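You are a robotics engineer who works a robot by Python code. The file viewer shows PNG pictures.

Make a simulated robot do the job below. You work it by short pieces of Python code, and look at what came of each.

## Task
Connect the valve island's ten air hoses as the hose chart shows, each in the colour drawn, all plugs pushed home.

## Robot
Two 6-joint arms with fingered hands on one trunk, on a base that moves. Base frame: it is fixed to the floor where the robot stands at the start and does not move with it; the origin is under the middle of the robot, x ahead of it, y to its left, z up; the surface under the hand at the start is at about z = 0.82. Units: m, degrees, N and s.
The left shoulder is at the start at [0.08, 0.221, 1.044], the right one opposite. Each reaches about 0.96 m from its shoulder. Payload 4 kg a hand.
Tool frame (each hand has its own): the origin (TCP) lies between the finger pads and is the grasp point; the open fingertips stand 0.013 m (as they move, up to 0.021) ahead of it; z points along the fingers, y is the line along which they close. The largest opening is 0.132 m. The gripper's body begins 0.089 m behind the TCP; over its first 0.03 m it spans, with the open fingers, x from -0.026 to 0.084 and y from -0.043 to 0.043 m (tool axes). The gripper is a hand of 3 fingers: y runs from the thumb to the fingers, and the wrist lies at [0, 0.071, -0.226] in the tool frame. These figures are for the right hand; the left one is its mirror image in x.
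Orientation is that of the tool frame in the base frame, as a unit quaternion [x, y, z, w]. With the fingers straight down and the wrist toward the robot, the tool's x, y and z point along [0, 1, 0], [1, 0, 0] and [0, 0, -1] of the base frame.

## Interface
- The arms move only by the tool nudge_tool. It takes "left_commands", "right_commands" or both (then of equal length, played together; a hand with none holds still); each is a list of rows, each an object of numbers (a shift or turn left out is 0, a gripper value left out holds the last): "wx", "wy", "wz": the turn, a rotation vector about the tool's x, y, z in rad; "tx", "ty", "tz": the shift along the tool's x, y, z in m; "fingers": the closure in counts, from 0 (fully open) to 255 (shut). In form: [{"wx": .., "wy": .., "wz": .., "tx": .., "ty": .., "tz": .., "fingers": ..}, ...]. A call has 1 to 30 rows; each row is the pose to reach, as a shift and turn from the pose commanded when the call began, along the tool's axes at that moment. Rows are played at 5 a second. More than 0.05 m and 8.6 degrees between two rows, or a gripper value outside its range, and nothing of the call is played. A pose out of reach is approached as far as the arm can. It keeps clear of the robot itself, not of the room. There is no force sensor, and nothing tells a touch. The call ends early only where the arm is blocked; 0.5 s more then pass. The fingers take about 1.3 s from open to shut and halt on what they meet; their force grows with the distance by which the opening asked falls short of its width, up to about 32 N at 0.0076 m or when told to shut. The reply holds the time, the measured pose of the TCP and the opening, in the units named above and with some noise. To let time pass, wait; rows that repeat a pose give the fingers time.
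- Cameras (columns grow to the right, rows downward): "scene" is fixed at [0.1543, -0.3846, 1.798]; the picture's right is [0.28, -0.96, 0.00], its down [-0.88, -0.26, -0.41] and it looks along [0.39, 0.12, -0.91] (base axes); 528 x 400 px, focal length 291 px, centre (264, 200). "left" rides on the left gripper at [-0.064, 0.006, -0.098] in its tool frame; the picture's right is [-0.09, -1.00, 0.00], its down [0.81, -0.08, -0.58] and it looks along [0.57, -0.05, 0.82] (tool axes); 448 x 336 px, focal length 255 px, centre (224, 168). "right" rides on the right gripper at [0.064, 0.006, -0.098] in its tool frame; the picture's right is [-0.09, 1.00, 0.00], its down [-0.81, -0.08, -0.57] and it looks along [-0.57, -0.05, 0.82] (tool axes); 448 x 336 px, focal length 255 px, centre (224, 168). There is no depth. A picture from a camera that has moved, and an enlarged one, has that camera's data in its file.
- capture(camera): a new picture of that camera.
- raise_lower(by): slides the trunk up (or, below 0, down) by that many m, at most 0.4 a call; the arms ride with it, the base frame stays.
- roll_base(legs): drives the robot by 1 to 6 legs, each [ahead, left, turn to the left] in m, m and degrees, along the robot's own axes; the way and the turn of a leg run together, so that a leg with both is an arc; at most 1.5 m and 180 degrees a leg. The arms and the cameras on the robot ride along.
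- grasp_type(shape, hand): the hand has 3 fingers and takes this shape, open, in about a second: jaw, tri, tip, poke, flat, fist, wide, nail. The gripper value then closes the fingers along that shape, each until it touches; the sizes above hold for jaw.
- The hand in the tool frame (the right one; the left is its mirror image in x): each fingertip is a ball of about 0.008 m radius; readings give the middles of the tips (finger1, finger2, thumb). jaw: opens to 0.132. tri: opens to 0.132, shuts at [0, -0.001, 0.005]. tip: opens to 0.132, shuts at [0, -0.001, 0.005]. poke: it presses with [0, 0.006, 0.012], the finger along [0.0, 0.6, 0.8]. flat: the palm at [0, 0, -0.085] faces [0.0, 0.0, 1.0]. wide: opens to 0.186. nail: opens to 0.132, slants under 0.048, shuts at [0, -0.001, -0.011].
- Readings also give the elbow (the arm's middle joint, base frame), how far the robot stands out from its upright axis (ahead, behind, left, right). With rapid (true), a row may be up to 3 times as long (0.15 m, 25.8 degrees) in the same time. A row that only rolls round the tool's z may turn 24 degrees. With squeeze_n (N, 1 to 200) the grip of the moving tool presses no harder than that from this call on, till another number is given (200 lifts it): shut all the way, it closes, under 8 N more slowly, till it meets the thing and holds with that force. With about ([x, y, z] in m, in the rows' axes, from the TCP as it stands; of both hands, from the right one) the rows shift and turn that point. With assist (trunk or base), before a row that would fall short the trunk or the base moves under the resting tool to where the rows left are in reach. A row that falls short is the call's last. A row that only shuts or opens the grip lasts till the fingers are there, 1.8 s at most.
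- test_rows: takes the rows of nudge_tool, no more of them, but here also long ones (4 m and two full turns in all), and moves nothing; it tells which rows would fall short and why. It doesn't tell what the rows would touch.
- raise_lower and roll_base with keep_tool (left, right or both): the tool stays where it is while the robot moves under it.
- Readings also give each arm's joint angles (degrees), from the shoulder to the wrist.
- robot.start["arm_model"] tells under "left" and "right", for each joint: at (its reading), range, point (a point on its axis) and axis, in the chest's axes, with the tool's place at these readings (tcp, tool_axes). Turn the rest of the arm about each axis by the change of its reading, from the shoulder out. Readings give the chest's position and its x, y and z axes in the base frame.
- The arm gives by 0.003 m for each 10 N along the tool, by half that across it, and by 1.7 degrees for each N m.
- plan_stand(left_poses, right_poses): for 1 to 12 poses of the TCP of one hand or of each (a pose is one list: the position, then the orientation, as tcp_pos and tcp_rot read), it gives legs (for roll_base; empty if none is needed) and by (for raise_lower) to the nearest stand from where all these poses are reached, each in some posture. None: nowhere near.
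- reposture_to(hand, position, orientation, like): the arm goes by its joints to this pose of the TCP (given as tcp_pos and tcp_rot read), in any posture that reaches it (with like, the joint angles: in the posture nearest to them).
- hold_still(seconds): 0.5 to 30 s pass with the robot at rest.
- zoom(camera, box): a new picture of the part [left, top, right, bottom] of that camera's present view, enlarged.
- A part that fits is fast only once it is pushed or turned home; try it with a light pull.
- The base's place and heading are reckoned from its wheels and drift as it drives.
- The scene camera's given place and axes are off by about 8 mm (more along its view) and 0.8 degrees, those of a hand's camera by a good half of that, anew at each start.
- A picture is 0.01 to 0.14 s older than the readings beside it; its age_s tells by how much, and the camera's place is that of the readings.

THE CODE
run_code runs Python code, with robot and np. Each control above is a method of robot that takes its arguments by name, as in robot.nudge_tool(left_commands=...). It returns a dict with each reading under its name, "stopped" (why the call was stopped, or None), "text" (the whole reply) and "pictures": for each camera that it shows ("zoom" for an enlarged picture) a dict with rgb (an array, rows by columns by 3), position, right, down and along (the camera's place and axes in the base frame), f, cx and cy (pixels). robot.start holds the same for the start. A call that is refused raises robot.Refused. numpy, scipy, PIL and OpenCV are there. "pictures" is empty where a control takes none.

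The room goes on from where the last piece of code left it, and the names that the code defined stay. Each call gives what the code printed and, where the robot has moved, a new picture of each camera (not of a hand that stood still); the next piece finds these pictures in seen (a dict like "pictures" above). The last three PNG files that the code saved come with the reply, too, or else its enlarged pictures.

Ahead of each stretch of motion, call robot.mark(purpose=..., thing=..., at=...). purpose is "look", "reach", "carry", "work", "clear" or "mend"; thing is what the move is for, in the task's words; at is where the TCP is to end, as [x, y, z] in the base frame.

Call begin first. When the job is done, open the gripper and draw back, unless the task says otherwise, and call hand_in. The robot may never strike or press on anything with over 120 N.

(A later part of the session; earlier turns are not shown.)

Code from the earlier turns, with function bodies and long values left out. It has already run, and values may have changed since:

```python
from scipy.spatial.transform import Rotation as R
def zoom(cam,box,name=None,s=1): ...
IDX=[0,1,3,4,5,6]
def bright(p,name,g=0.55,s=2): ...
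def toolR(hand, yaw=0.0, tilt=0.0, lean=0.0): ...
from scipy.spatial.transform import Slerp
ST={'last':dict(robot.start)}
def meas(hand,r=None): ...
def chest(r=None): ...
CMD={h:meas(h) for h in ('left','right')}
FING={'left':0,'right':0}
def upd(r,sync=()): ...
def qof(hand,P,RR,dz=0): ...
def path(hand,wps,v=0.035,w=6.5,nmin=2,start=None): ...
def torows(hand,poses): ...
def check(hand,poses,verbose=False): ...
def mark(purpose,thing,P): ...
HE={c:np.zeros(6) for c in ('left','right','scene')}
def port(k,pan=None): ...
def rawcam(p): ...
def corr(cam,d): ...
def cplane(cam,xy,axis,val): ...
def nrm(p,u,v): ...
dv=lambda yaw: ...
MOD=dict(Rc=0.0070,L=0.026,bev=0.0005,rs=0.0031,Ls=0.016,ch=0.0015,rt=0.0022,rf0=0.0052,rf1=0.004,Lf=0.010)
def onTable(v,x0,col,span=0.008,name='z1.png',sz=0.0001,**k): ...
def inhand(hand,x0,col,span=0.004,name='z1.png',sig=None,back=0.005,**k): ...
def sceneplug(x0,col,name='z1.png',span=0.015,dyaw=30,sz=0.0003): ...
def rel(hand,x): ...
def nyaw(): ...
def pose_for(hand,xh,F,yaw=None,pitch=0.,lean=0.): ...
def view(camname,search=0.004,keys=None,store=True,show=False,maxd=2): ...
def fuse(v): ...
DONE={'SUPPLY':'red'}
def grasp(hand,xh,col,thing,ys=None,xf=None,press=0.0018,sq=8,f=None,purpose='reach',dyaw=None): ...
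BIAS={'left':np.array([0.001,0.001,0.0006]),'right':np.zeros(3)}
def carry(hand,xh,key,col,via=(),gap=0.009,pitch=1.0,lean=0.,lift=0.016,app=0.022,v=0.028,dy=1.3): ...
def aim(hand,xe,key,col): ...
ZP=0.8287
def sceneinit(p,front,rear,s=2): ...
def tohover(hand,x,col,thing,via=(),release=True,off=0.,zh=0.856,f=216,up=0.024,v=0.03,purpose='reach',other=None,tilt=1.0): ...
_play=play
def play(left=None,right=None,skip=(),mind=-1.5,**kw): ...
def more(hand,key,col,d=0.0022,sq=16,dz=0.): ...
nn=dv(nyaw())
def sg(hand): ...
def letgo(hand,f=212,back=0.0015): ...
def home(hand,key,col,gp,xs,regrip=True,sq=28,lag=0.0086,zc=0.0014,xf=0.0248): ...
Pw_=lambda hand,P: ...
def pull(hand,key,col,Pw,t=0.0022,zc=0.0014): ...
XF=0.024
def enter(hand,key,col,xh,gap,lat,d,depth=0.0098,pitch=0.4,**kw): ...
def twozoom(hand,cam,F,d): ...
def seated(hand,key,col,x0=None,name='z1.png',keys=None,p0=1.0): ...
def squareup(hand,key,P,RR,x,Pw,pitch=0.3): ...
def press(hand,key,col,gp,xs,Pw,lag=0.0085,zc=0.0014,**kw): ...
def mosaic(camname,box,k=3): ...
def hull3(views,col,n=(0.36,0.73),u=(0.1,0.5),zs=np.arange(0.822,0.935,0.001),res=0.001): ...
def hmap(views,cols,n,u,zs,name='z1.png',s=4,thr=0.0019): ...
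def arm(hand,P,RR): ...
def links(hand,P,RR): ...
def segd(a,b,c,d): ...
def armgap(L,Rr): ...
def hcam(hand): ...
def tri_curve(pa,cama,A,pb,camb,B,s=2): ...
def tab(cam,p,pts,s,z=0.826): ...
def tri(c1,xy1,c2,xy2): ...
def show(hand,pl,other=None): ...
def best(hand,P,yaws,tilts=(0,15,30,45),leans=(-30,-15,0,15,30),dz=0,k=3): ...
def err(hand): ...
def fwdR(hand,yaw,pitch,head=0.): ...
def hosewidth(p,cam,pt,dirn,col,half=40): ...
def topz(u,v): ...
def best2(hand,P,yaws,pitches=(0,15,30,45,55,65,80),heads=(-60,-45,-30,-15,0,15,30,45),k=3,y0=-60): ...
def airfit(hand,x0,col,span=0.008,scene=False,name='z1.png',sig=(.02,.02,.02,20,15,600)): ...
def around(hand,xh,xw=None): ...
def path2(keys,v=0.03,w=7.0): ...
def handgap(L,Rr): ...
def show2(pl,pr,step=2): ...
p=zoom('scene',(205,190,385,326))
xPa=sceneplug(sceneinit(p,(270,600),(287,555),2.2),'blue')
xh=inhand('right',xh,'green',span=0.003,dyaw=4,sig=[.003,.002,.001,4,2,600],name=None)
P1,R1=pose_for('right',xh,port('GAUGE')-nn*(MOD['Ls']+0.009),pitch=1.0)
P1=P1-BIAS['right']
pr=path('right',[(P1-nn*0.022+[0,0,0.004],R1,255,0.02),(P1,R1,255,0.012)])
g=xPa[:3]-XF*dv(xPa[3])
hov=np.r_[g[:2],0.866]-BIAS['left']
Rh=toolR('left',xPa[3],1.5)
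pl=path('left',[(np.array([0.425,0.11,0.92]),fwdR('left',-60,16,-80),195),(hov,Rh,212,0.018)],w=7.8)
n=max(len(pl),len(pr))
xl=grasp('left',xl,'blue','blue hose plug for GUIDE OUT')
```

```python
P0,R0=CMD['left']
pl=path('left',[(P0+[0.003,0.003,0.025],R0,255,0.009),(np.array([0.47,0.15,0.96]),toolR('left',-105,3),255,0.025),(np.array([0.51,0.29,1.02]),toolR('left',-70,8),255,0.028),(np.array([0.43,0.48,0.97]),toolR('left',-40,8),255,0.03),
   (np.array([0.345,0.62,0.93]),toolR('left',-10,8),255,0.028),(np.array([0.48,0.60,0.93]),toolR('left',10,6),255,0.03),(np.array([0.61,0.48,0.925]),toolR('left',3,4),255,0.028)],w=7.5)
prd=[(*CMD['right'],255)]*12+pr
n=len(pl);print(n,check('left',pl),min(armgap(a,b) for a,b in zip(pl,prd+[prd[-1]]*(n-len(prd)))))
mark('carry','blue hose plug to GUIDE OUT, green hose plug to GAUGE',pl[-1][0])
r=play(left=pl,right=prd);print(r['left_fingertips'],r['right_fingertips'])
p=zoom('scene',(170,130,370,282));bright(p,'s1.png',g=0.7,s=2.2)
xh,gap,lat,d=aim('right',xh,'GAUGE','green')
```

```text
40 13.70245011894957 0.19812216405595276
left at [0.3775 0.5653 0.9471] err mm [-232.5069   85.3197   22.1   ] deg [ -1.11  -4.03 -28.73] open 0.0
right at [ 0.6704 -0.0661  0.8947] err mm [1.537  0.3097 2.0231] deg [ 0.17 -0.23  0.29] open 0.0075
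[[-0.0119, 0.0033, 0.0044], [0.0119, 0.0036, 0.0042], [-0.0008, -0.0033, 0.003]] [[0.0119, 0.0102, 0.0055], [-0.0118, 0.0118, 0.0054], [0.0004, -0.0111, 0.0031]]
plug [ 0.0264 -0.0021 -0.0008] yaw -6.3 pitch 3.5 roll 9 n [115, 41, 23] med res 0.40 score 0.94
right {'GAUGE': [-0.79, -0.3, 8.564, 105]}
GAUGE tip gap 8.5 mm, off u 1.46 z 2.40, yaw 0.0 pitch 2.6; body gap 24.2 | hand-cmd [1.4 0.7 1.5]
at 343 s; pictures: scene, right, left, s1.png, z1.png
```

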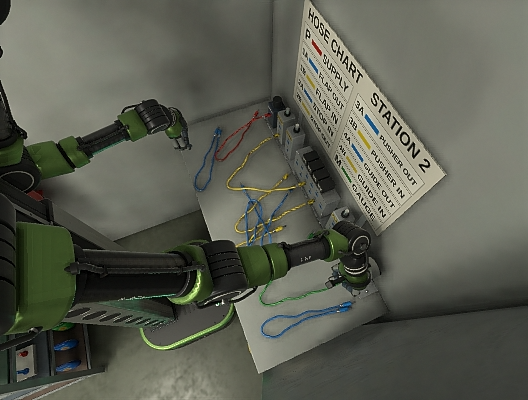

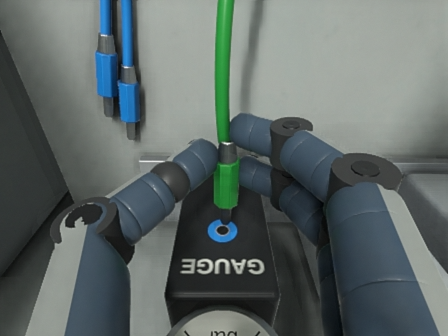

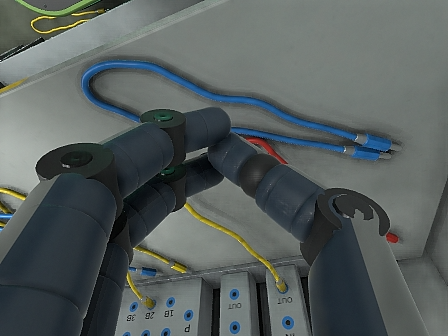

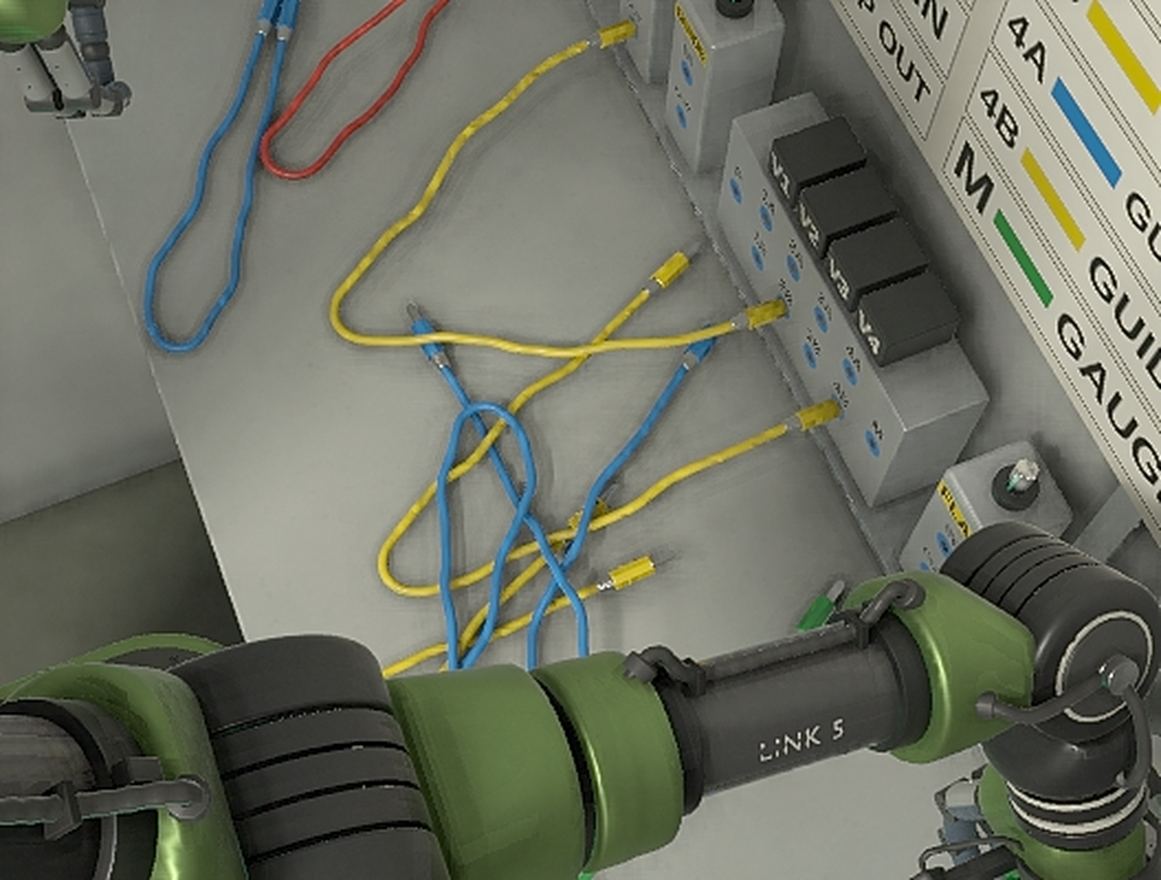

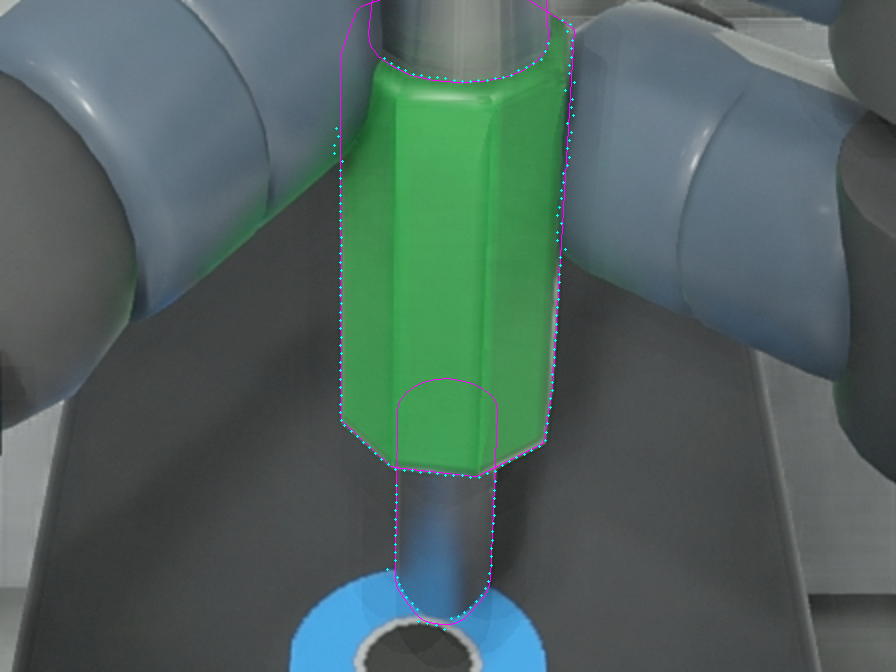

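```python
print(r['text']);print(r.get('stopped'))
for P,RR,f in pl[18:]: print(P.round(3),qof('left',P,RR)[IDX].round())
```

```text
clock: 338.8
left_tcp_pos: [0.6769, 0.0624, 0.9471]
left_tcp_rot: [0.782, -0.619, 0.054, 0.046]
left_gripper_width: 0.0
left_shape: jaw
left_fingertips: [[-0.0119, 0.0033, 0.0044], [0.0119, 0.0036, 0.0042], [-0.0008, -0.0033, 0.003]]
left_joint angles: [16.4, -33.6, 0.0, 117.4, -30.0, -54.1, -117.3]
left_elbow: [0.3225, 0.2736, 1.2466]
left hand out of reach, approached as far as the arm can: row 6 (row 6: the arm would meet the robot's body; short by 0.03 m and 5.0 degrees)
right_tcp_pos: [0.3705, -0.5626, 0.8947]
right_tcp_rot: [0.386, 0.923, 0.005, -0.006]
right_gripper_width: 0.0075
right_shape: jaw
right_fingertips: [[0.0119, 0.0102, 0.0055], [-0.0118, 0.0118, 0.0054], [0.0004, -0.0111, 0.0031]]
right_joint angles: [2.7, 24.1, 0.0, 49.9, -41.5, -72.9, -86.6]
right_elbow: [0.2335, -0.2577, 1.2512]
left joints allow a turn about the tool's z of: [0.0, -90.0]
right joints allow a turn about the tool's z of: [40.0, -70.0]
trunk travel left (down, up): [-0.831, 0.009]
robot x, y, heading: [0.2494, 0.0964, -51.4]
stands out: [0.636, 0.29, 0.373, 0.374]
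chest position: [0.2479, 0.0927, 1.5774]
chest axes: [[0.6243, -0.7812, -0.0017], [0.7812, 0.6243, 0.0002], [0.0009, -0.0014, 1.0]]
None
[0.474 0.399 0.997] [ -20.  -20.  117.  -31.  -71. -116.]
[0.459 0.426 0.987] [ -17.  -23.  118.  -32.  -69. -114.]
[0.445 0.453 0.978] [ -12.  -26.  118.  -32.  -67. -113.]
[0.431 0.478 0.971] [  -7.  -28.  118.  -32.  -65. -112.]
[0.417 0.505 0.963] [  -2.  -30.  118.  -33.  -62. -112.]
[0.399 0.535 0.955] [   6.  -32.  118.  -32.  -59. -114.]
[0.38  0.565 0.946] [  16.  -33.  117.  -31.  -55. -117.]
[0.364 0.591 0.938] [  24.  -33.  116.  -29.  -52. -120.]
[0.351 0.611 0.933] [  30.  -33.  115.  -29.  -50. -120.]
[0.345 0.62  0.93 ] [  32.  -33.  114.  -31.  -52. -117.]
[0.353 0.619 0.93 ] [  28.  -31.  113.  -34.  -57. -109.]
[0.381 0.616 0.93 ] [  22.  -27.  111.  -37.  -65. -101.]
[0.418 0.611 0.93 ] [ 17. -21. 107. -39. -73. -94.]
[0.456 0.605 0.93 ] [ 13. -14. 102. -40. -80. -89.]
[0.485 0.598 0.93 ] [ 10. -10.  98. -40. -84. -85.]
[0.509 0.588 0.93 ] [  8.  -6.  95. -40. -85. -84.]
[0.531 0.574 0.929] [  5.  -3.  91. -40. -87. -83.]
[0.552 0.556 0.928] [  2.   0.  88. -40. -88. -82.]
[0.572 0.535 0.928] [ -1.   3.  84. -40. -89. -80.]
[0.591 0.511 0.926] [ -4.   6.  80. -40. -90. -78.]
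[0.604 0.491 0.925] [ -7.   9.  77. -40. -90. -77.]
[0.61  0.48  0.925] [ -8.  10.  75. -40. -91. -76.]
at 343 s; pictures: none, as the robot has not moved
```

```python
CMD['left']=(meas('left')[0]-np.array([0,0,0.001]),meas('left')[1])
_play0=_play
def _play(left=None,right=None,force=False,**kw):
    d={h:list(p) for h,p in (('left',left),('right',right)) if p is not None}
    n=max(len(p) for p in d.values())
    for h in d:
        m=check(h,d[h])
        if m<0.5 and not force: check(h,d[h],True);raise Exception('out of reach '+h)
        d[h]+= [d[h][-1]]*(n-len(d[h]))
    k=int(np.ceil(n/30));step=int(np.ceil(n/k))
    for i in range(0,n,step):
        rows={h+'_commands':torows(h,d[h][i:i+step]) for h in d}
        r=robot.nudge_tool(**rows,**kw);upd(r)
        for h in d:
            e=d[h][i:i+step][-1];CMD[h]=(e[0],e[1]);FING[h]=e[2]
        if r.get('stopped') or 'out of reach' in r['text']:
            print([l for l in r['text'].splitlines() if 'reach' in l or 'stop' in l]);upd(r,list(d));break
    for h in d:
        P,RR=meas(h);print(h,'at',P,'err mm',((P-CMD[h][0])*1e3).round(1),'deg',np.degrees(R.from_matrix(RR@CMD[h][1].T).as_rotvec()).round(2),'open',r[h+'_gripper_width'])
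    ST['pics']=r.get('pictures',{})
    return r
gp,xs,Pw=enter('right','GAUGE','green',xh,gap,lat,d,depth=0.011)
```

```text
right near: {'GAUGE': 12.2, 'dial': 3.9}
right at [ 0.6883 -0.0685  0.8932] err mm [-0.1 -0.4  1.3] deg [0.02 0.24 0.13] open 0.0075
[[0.0119, 0.0102, 0.0055], [-0.0118, 0.0118, 0.0054], [0.0004, -0.0111, 0.0031]]
GAUGE body gap 6.7 mm off [-0.1  0. ] yaw 0.9 pitch 0.2 nfer 22 ring (8.517, 68) | in hand [26.3 -1.6 -0.6] [-5.4  3.8] hand-socket [-32.9  -1.    2.2] hand-cmd [-0.4  0.1  1.6]
at 346 s; pictures: scene, right, z1.png
```

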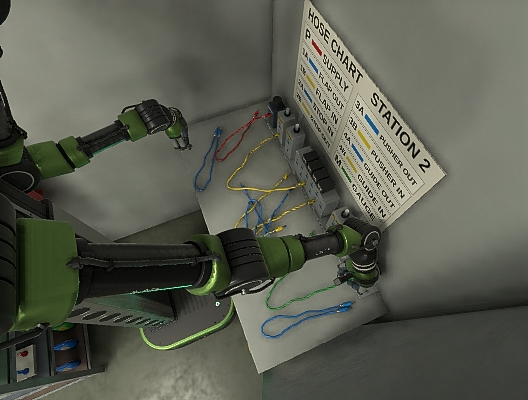

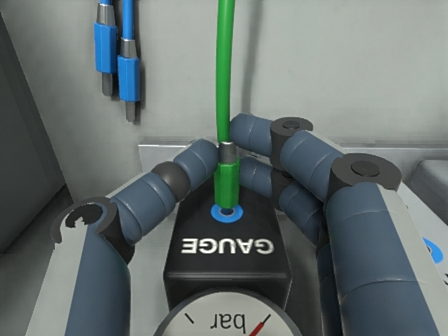

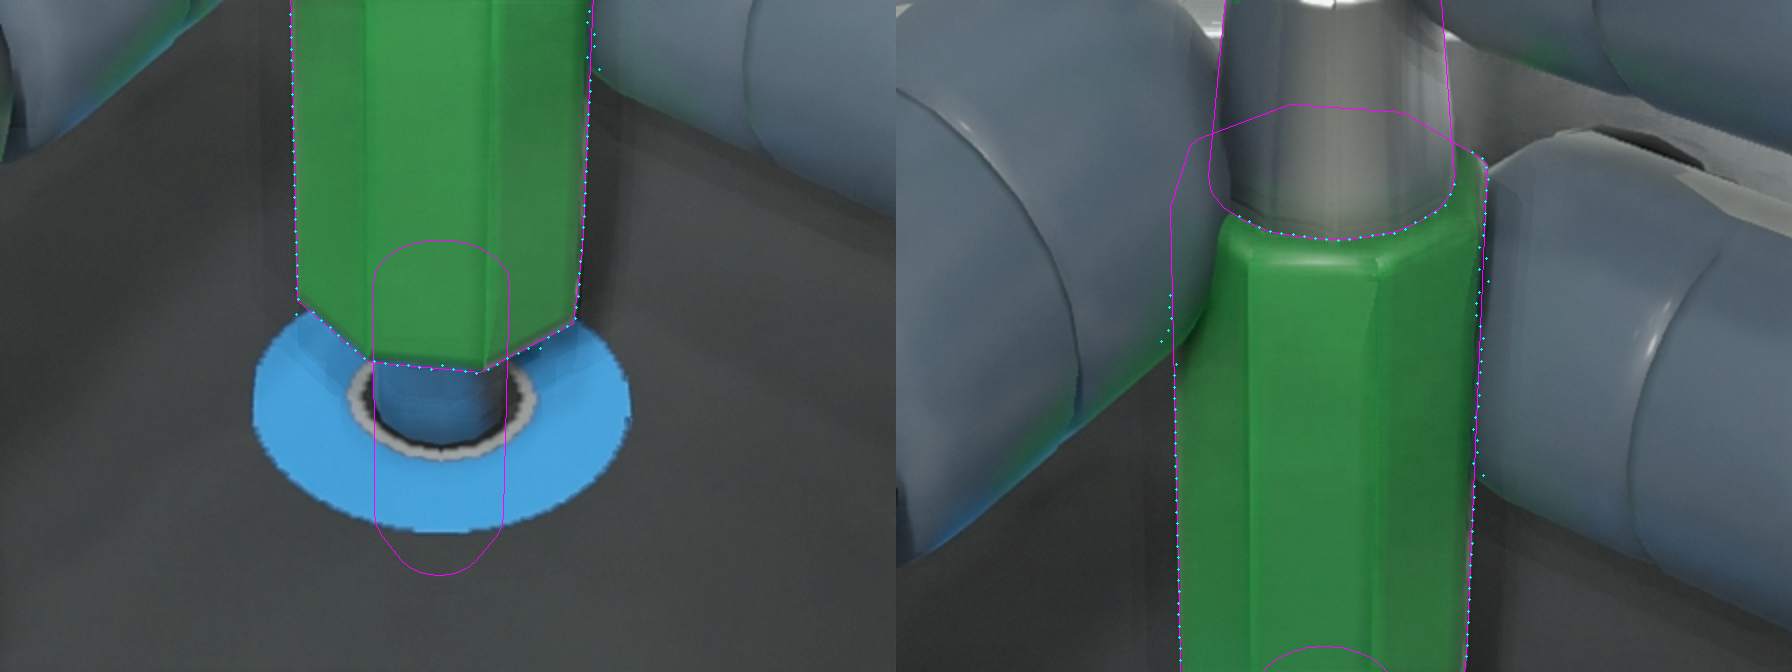

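```python
def loosen(hand,key,col,gp,tilt=3.5,f=214,p0=2.0,dz=-0.0008):
    """open round the entered plug and take up the pose for pressing"""
    x=ST['seat'];P0,R0=CMD[hand];e=err(hand)*[0,1,1]+[BIAS[hand][0],0,0]
    Rn=toolR(hand,nyaw()-2.5*sg(hand),tilt);Hn=Rn@toolR(hand).T
    Pn=port(key)-nn*gp+[0,0,dz]-Hn@np.array([0.0248,0.002*sg(hand),-0.0038+0.0248*np.radians(-tilt)])-e
    mark('work',col+' hose plug into '+key,Pn)
    Rm=Slerp([0,1],R.from_matrix([R0,Rn]))(0.5).as_matrix()
    r=play(**{hand:[(P0,R0,f),((P0+Pn)/2,Rm,f),(Pn,Rn,f)]},skip=['plug '+key],mind=-4)
    return seated(hand,key,col,p0=p0)
gp,xs,Pw=loosen('right','GAUGE','green',gp)
```

```text
right near: {'GAUGE': 12.7, 'dial': 3.9}
right at [ 0.6885 -0.0664  0.8942] err mm [ 0.2 -1.   1.2] deg [-0.23 -0.14  0.17] open 0.021
GAUGE body gap 7.0 mm off [ 0.3 -0.5] yaw -0.8 pitch 4.1 nfer 27 ring (8.549, 68) | in hand [24.3 -2.5 -5.8] [-3.5  0.5] hand-socket [-31.6   2.    3.8] hand-cmd [0.9 0.2 2.1]
at 348 s; pictures: scene, right, z1.png
```

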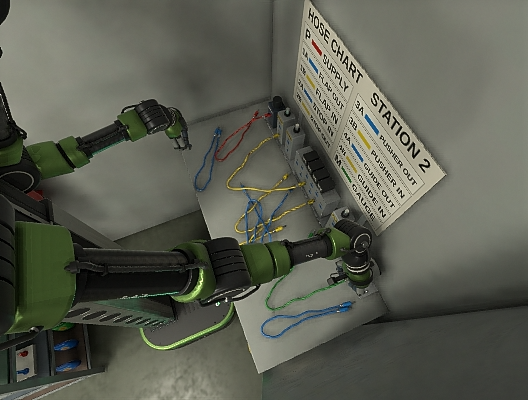

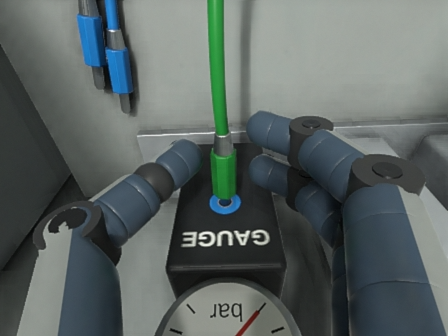

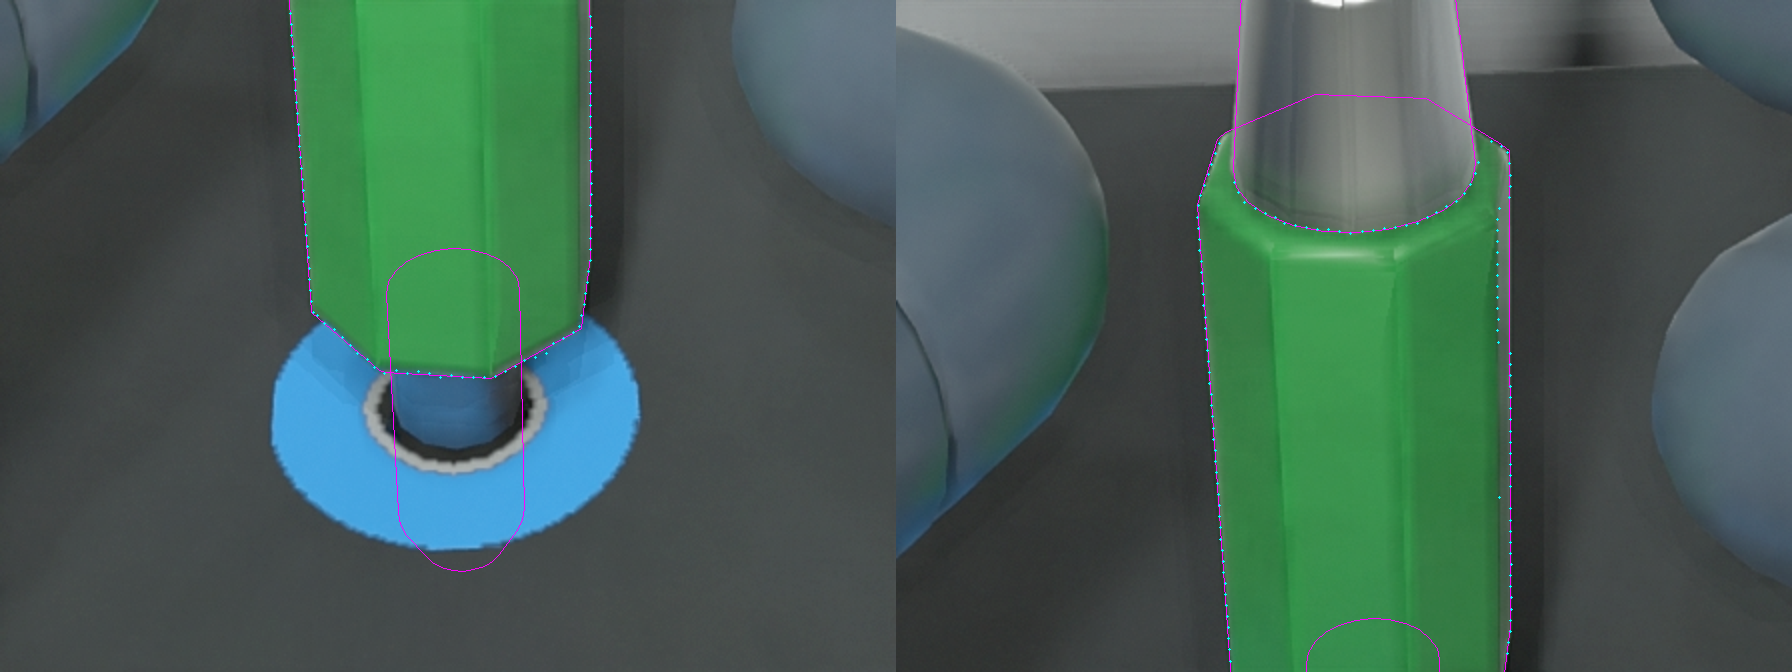

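```python
gp,xs,Pw=home('right','GAUGE','green',gp,xs,sq=26)
```

```text
at home: {'GAUGE': 3.6, 'dial': 7.2}
right near: {'PUSHER': 13.8, 'GAUGE': -3.2, 'dial': 0.5}
right at [ 0.697 -0.066  0.893] err mm [-7.1  0.2 -1.6] deg [-0.17  0.53  0.06] open 0.0062
[[0.0124, 0.0089, 0.0051], [-0.0124, 0.0108, 0.0054], [-0.0004, -0.0119, 0.0027]]
GAUGE body gap -0.5 mm off [ 0.2 -0. ] yaw -0.5 pitch 0.6 nfer 24 ring (8.543, 68) | in hand [23.8 -1.6 -3.9] [-3.1 -2.2] hand-socket [-23.5   1.    2.7] hand-cmd [-6.7  0.1 -0.7]
at 350 s; pictures: scene, right, z1.png
```

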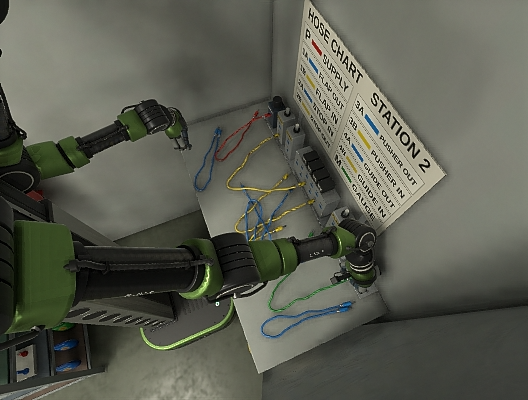

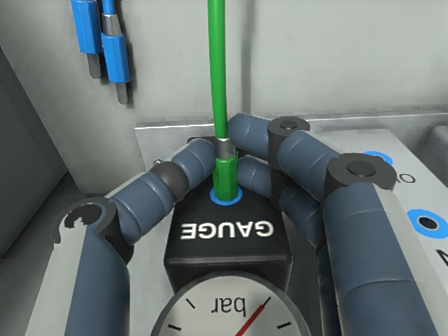

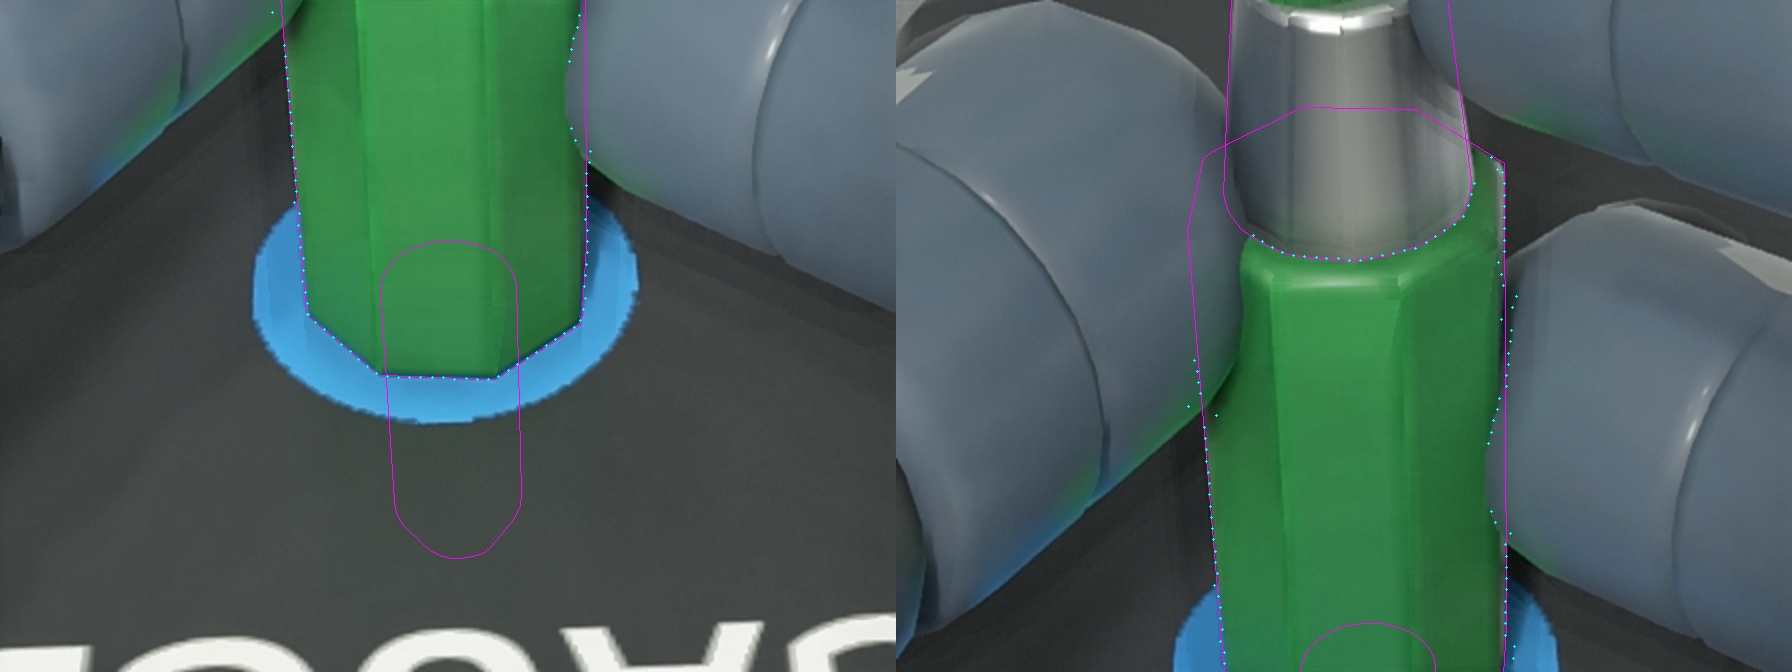

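```python
gp,xs,Pw=pull('right','GAUGE','green',Pw)
if gp<0.0003:
    DONE['GAUGE']='green'
```

```text
right near: {'PUSHER': 14.3, 'GAUGE': -1.9, 'dial': 1.7}
right at [ 0.6957 -0.0669  0.8942] err mm [ 2.4 -0.9  1. ] deg [-0.03 -0.04  0.32] open 0.0062
GAUGE body gap -0.5 mm off [ 0.2 -0. ] yaw -0.6 pitch 0.1 nfer 24 ring (8.542, 68) | in hand [24.6 -1.8 -4.5] [-3.4 -3.5] hand-socket [-24.4   1.1   2.9] hand-cmd [3.2 0.1 1. ]
at 352 s; pictures: scene, z2.png
```

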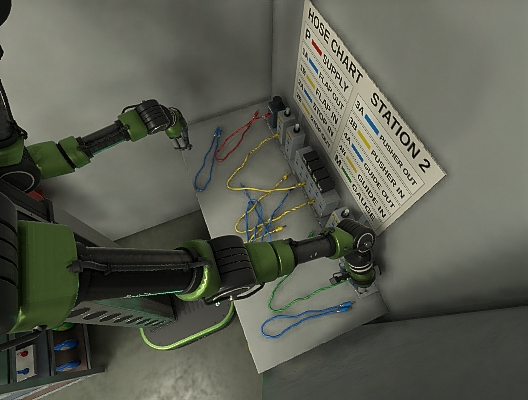

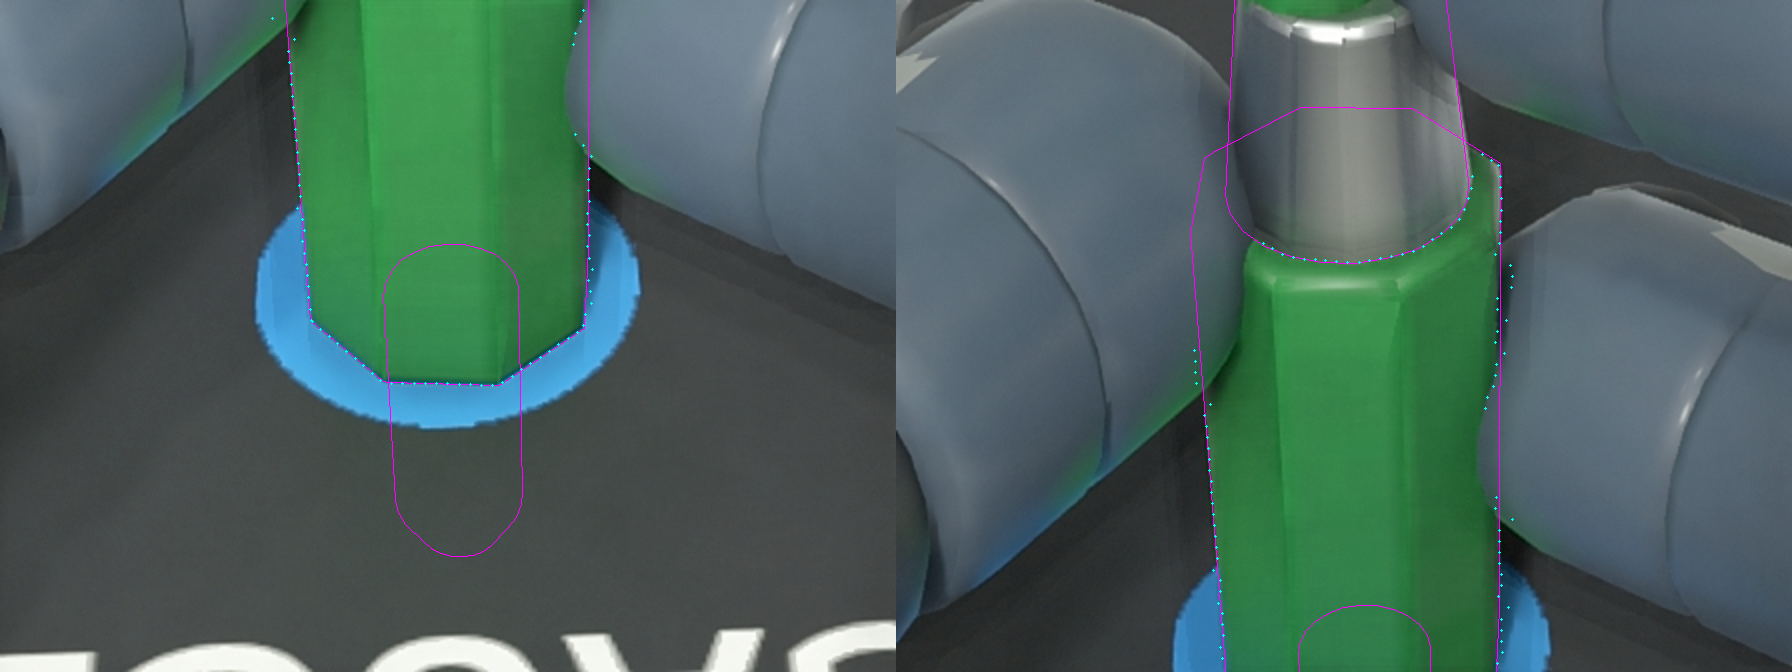

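```python
w0=letgo('right')
pr=path('right',w0+[(np.array([0.665,0.0,0.975]),toolR('right',5,8),212),(np.array([0.655,0.10,1.025]),toolR('right',18,8),212)])
pl=path('left',[(np.array([0.45,0.58,1.0]),toolR('left',-20,12),230),(np.array([0.56,0.58,1.075]),toolR('left',-15,14),212)])
print(check('right',pr),check('left',pl))
mark('reach','green hose plug for M',np.array([0.655,0.10,0.89]))
r=play(left=pl,right=pr)
r=robot.raise_lower(by=-0.135);upd(r,('left','right'));print(chest()[0],CMD['left'][0],CMD['right'][0])
pR=robot.capture(camera='right')['pictures']['right'];bright(pR,'s3.png',g=0.7,s=2);cR=corr(rawcam(pR),HE['right'])
p=zoom('scene',(185,170,365,306));bright(p,'s1.png',g=0.7,s=2.2)
```

```text
right near: {'GAUGE': 6.1, 'dial': 10.2, 'plug GAUGE': 3.6}
right at [ 0.6944 -0.0662  0.896 ] err mm [-0.4 -0.1  2.8] deg [-0.13 -0.09  0.32] open 0.0247
24.213700800857296 26.727170681112284
right near: {'GAUGE': 6.5, 'dial': 10.5, 'plug GAUGE': 3.6}
left at [0.5613 0.578  1.0746] err mm [ 1.3 -2.  -0.4] deg [0.2  0.22 0.11] open 0.0231
right at [0.6541 0.0993 1.0255] err mm [-0.9 -0.7  0.5] deg [ 0.02 -0.27  0.05] open 0.0235
[0.0849 0.2522 1.4429] [0.5604 0.5776 0.9395] [0.6556 0.099  0.8915]
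at 358 s; pictures: scene, right, left, s3.png, s1.png
```

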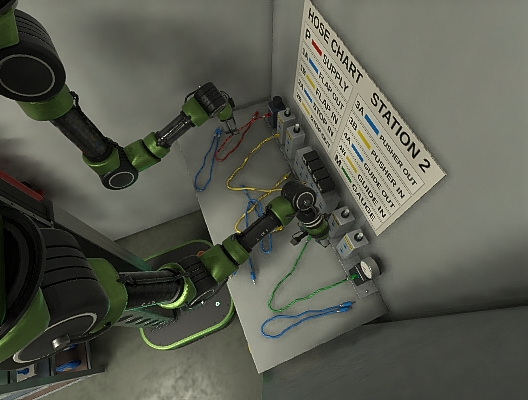

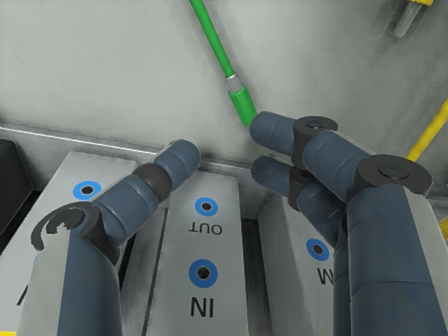

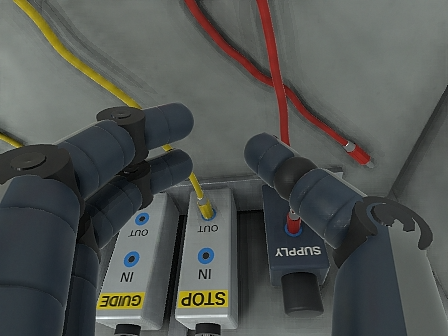

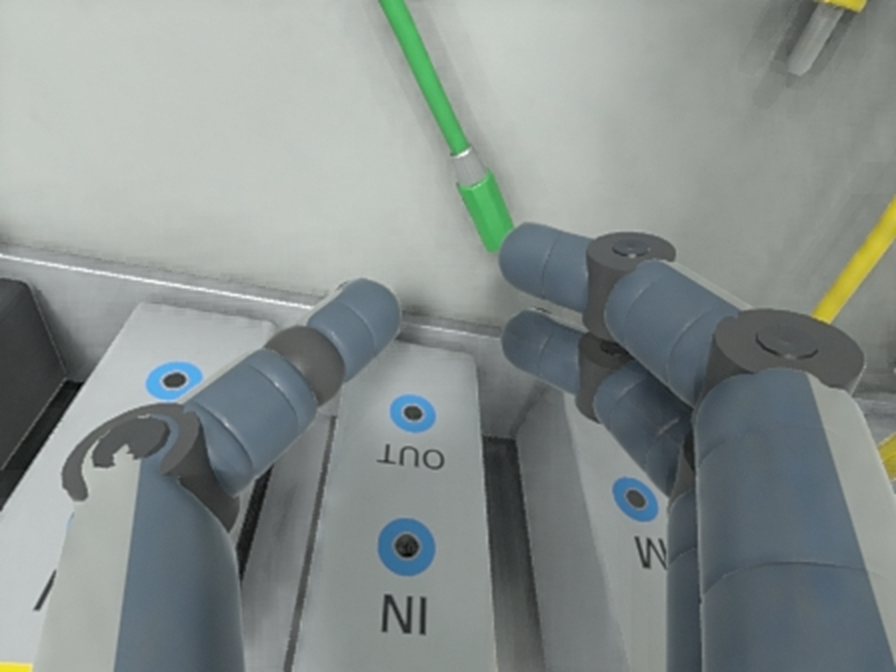

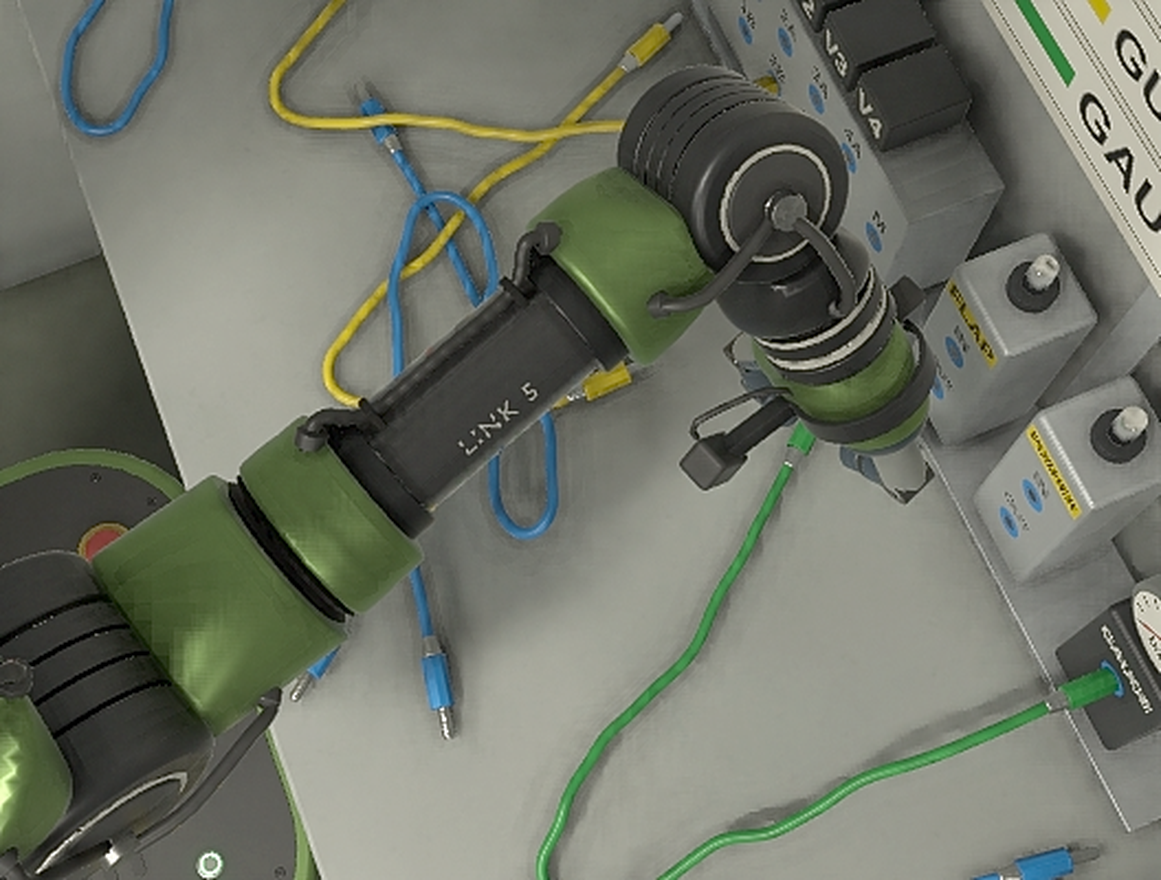

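```python
def tabinit(cam,p,front,rear,s=2):
    a=cplane(cam,nrm(p,front[0]/s,front[1]/s),2,ZP);b=cplane(cam,nrm(p,rear[0]/s,rear[1]/s),2,ZP);d=a-b;return np.r_[a,np.degrees(np.arctan2(d[1],d[0])),0,0]
BIAS['right']=np.array([0.001,0.001,0.001]);BIAS['left']=np.array([0.001,0.001,0.0006]);XF=0.0205
x=tabinit(cR,pR,(502,240),(476,184));v=view('right',0.004,show=True);fuse(v);x=onTable(v,x,'green',name=None)
xh=tohover('right',x,'green','green hose plug for M',release=False,f=212,zh=0.858)
```

```text
right {'M': [-2.13, -0.78, 8.447, 117], 'FLAP IN': [-1.65, -1.07, 8.47, 120], 'FLAP OUT': [-1.53, -0.82, 8.448, 120], 'PUSHER OUT': [-1.07, -0.95, 8.441, 88]}
plug [0.6708 0.1215 0.8287] yaw 36.7 pitch 0.1 roll -10 n [112, 16, 26] med res 0.62 score 0.83
right at [0.6517 0.11   0.8559] err mm [-1.6  1.7 -1.1] deg [-0.29 -0.02  0.04] open 0.0235
right {'FLAP OUT': [-0.55, 0.17, 8.521, 119]}
plug [ 0.0222 -0.0005 -0.0278] yaw 0.1 pitch -0.6 roll -10 n [131, 40, 25] med res 0.31 score 0.93
at 360 s; pictures: scene, right, z1.png
```

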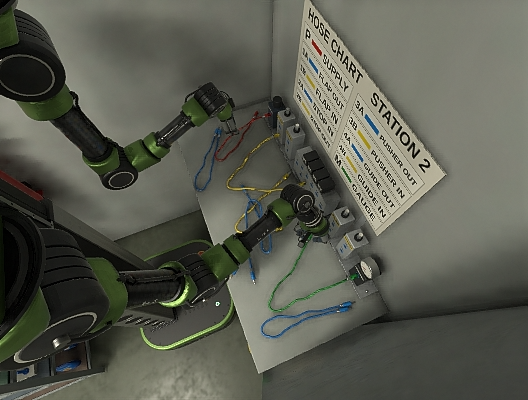

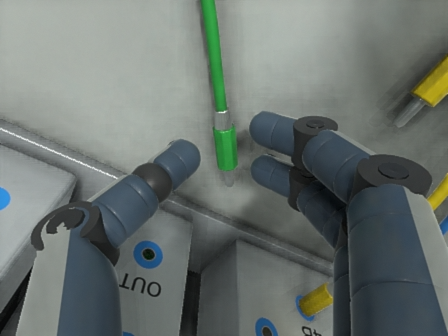

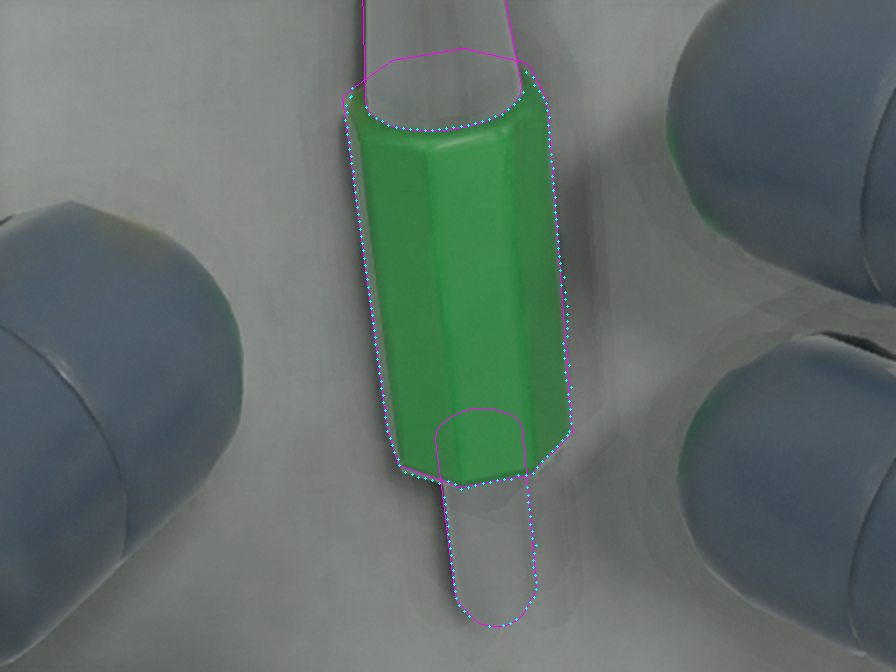

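```python
xh=grasp('right',xh,'green','green hose plug for M')
if abs(xh[2]+0.0065)<0.002 and ST['last']['right_fingertips'][0][1]>0.009:
    xh,gap,lat,d=carry('right',xh,'M','green',dy=0.5)
```

```text
right at [0.654  0.1108 0.8344] err mm [-0.9  1.3  0.2] deg [-0.21 -0.1  -0.19] open 0.0084
[[0.0124, 0.0125, 0.0051], [-0.012, 0.0121, 0.0055], [0.0002, -0.0109, 0.0023]]
plug [ 0.0201 -0.0006 -0.007 ] yaw -3.7 pitch -0.7 roll -17 n [79, 35, 25] med res 0.36 score 0.78
right at [0.677  0.1831 0.8943] err mm [-1.1  1.6 -2.2] deg [-0.32  0.39 -0.  ] open 0.0076
[[0.0118, 0.0111, 0.0047], [-0.012, 0.0121, 0.0055], [0.0002, -0.0103, 0.0045]]
plug [ 0.0203 -0.0005 -0.0072] yaw -3.0 pitch 0.0 roll -17 n [65, 41, 25] med res 0.36 score 0.7
right {'M': [-0.85, 0.07, 8.411, 119], '4A': [-1.24, -0.17, 8.436, 114]}
M tip gap 10.1 mm, off u 1.65 z -1.93, yaw 1.3 pitch 1.4; body gap 25.8 | hand-cmd [-0.2  2.2 -0.9]
at 366 s; pictures: scene, right, z1.png
```

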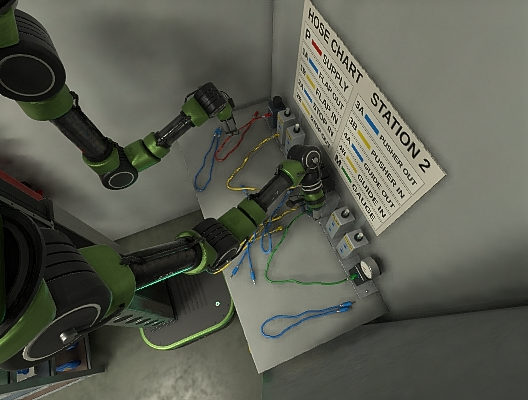

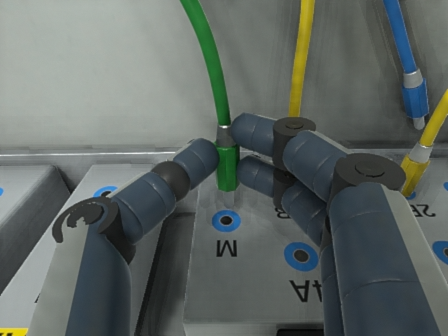

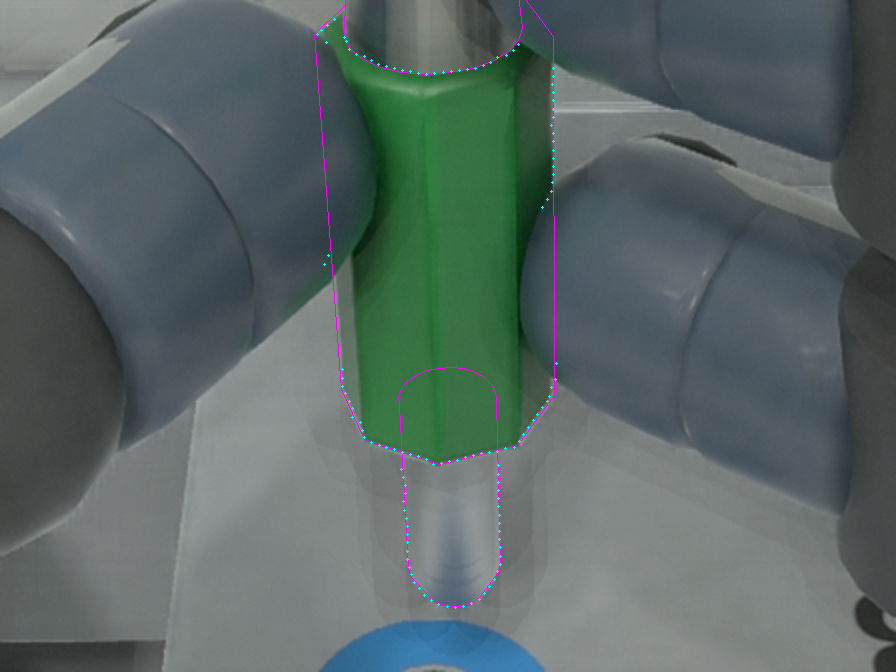

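```python
gp,xs,Pw=enter('right','M','green',xh,gap,lat,d,depth=0.0098)
```

```text
right near: {'island': 6.0, 'valves': 11.8}
right at [0.6962 0.1823 0.8982] err mm [-1.9  1.9 -0.8] deg [-0.07  0.42 -0.12] open 0.0077
[[0.0118, 0.0111, 0.0047], [-0.012, 0.0121, 0.0055], [0.0002, -0.0103, 0.0045]]
M body gap 7.4 mm off [ 0.5 -0.3] yaw 2.0 pitch 3.3 nfer 23 ring (8.488, 68) | in hand [21.2  0.5 -8.1] [-0.8  3.1] hand-socket [-28.5  -0.7   7.7] hand-cmd [-2.5  1.6 -0.2]
at 367 s; pictures: scene, right, z1.png
```

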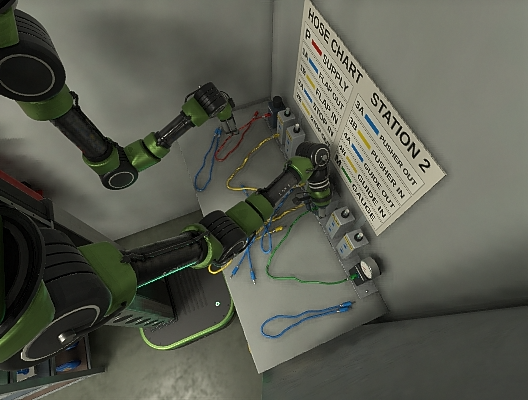

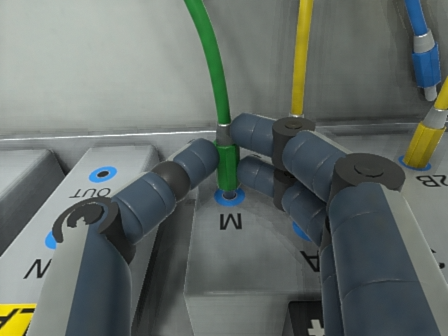

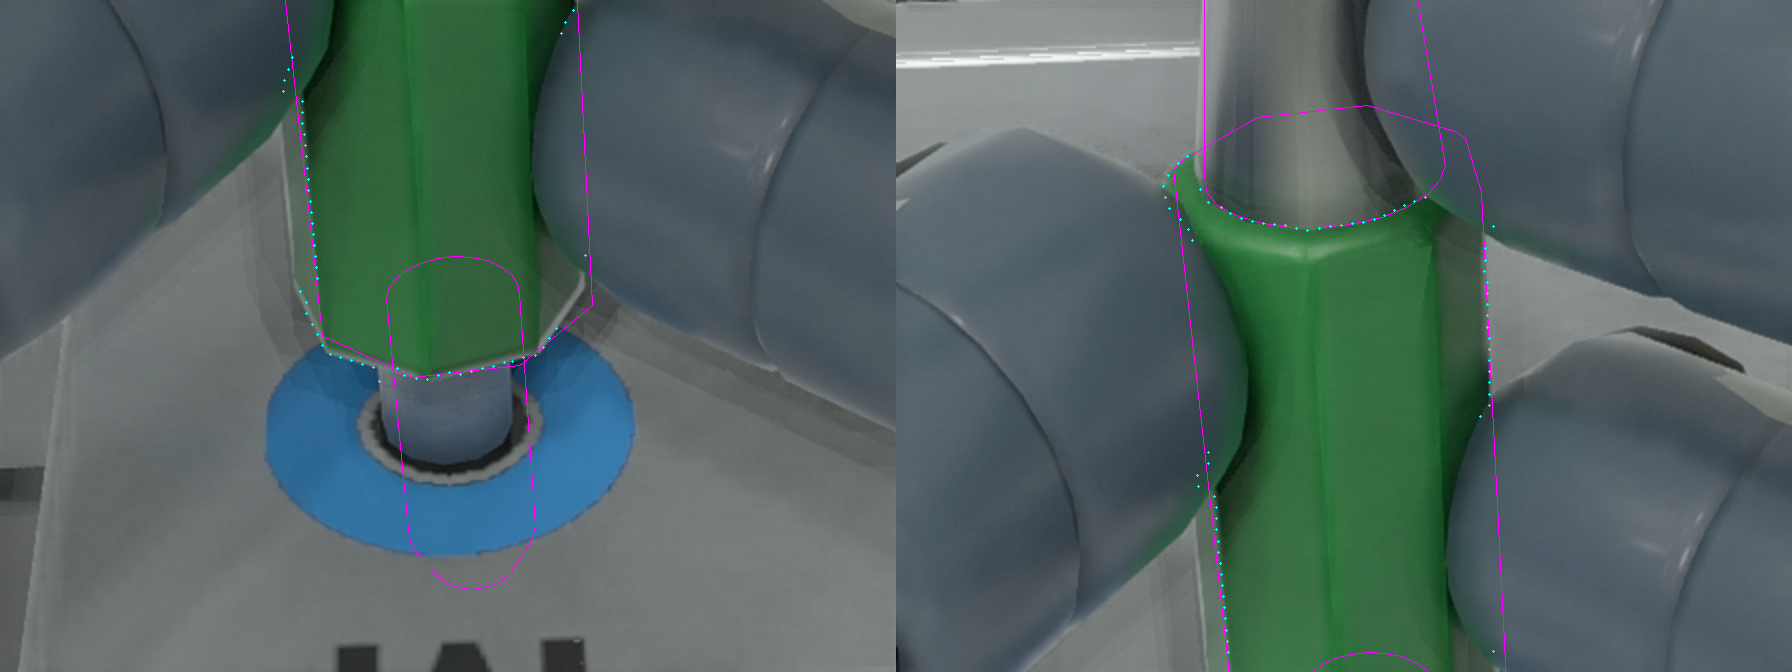

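```python
BIAS['right']=np.array([-0.0008,0.0018,-0.001])
gp,xs,Pw=loosen('right','M','green',gp,tilt=3.0,dz=-0.0015)
```

```text
right near: {'FLAP': 14.6, 'island': 6.1, 'valves': 11.8, 'plug 4B': 13.2}
right at [0.6915 0.1842 0.894 ] err mm [-1.   2.  -0.2] deg [-0.15  0.28 -0.04] open 0.0223
M body gap 7.1 mm off [-0.5 -0.6] yaw 2.3 pitch 5.1 nfer 27 ring (8.528, 68) | in hand [25.7 -2.2 -5.8] [-0.1  2.4] hand-socket [-33.1   1.1   4. ] hand-cmd [-1.4  1.6  0.8]
at 369 s; pictures: scene, right, z1.png
```

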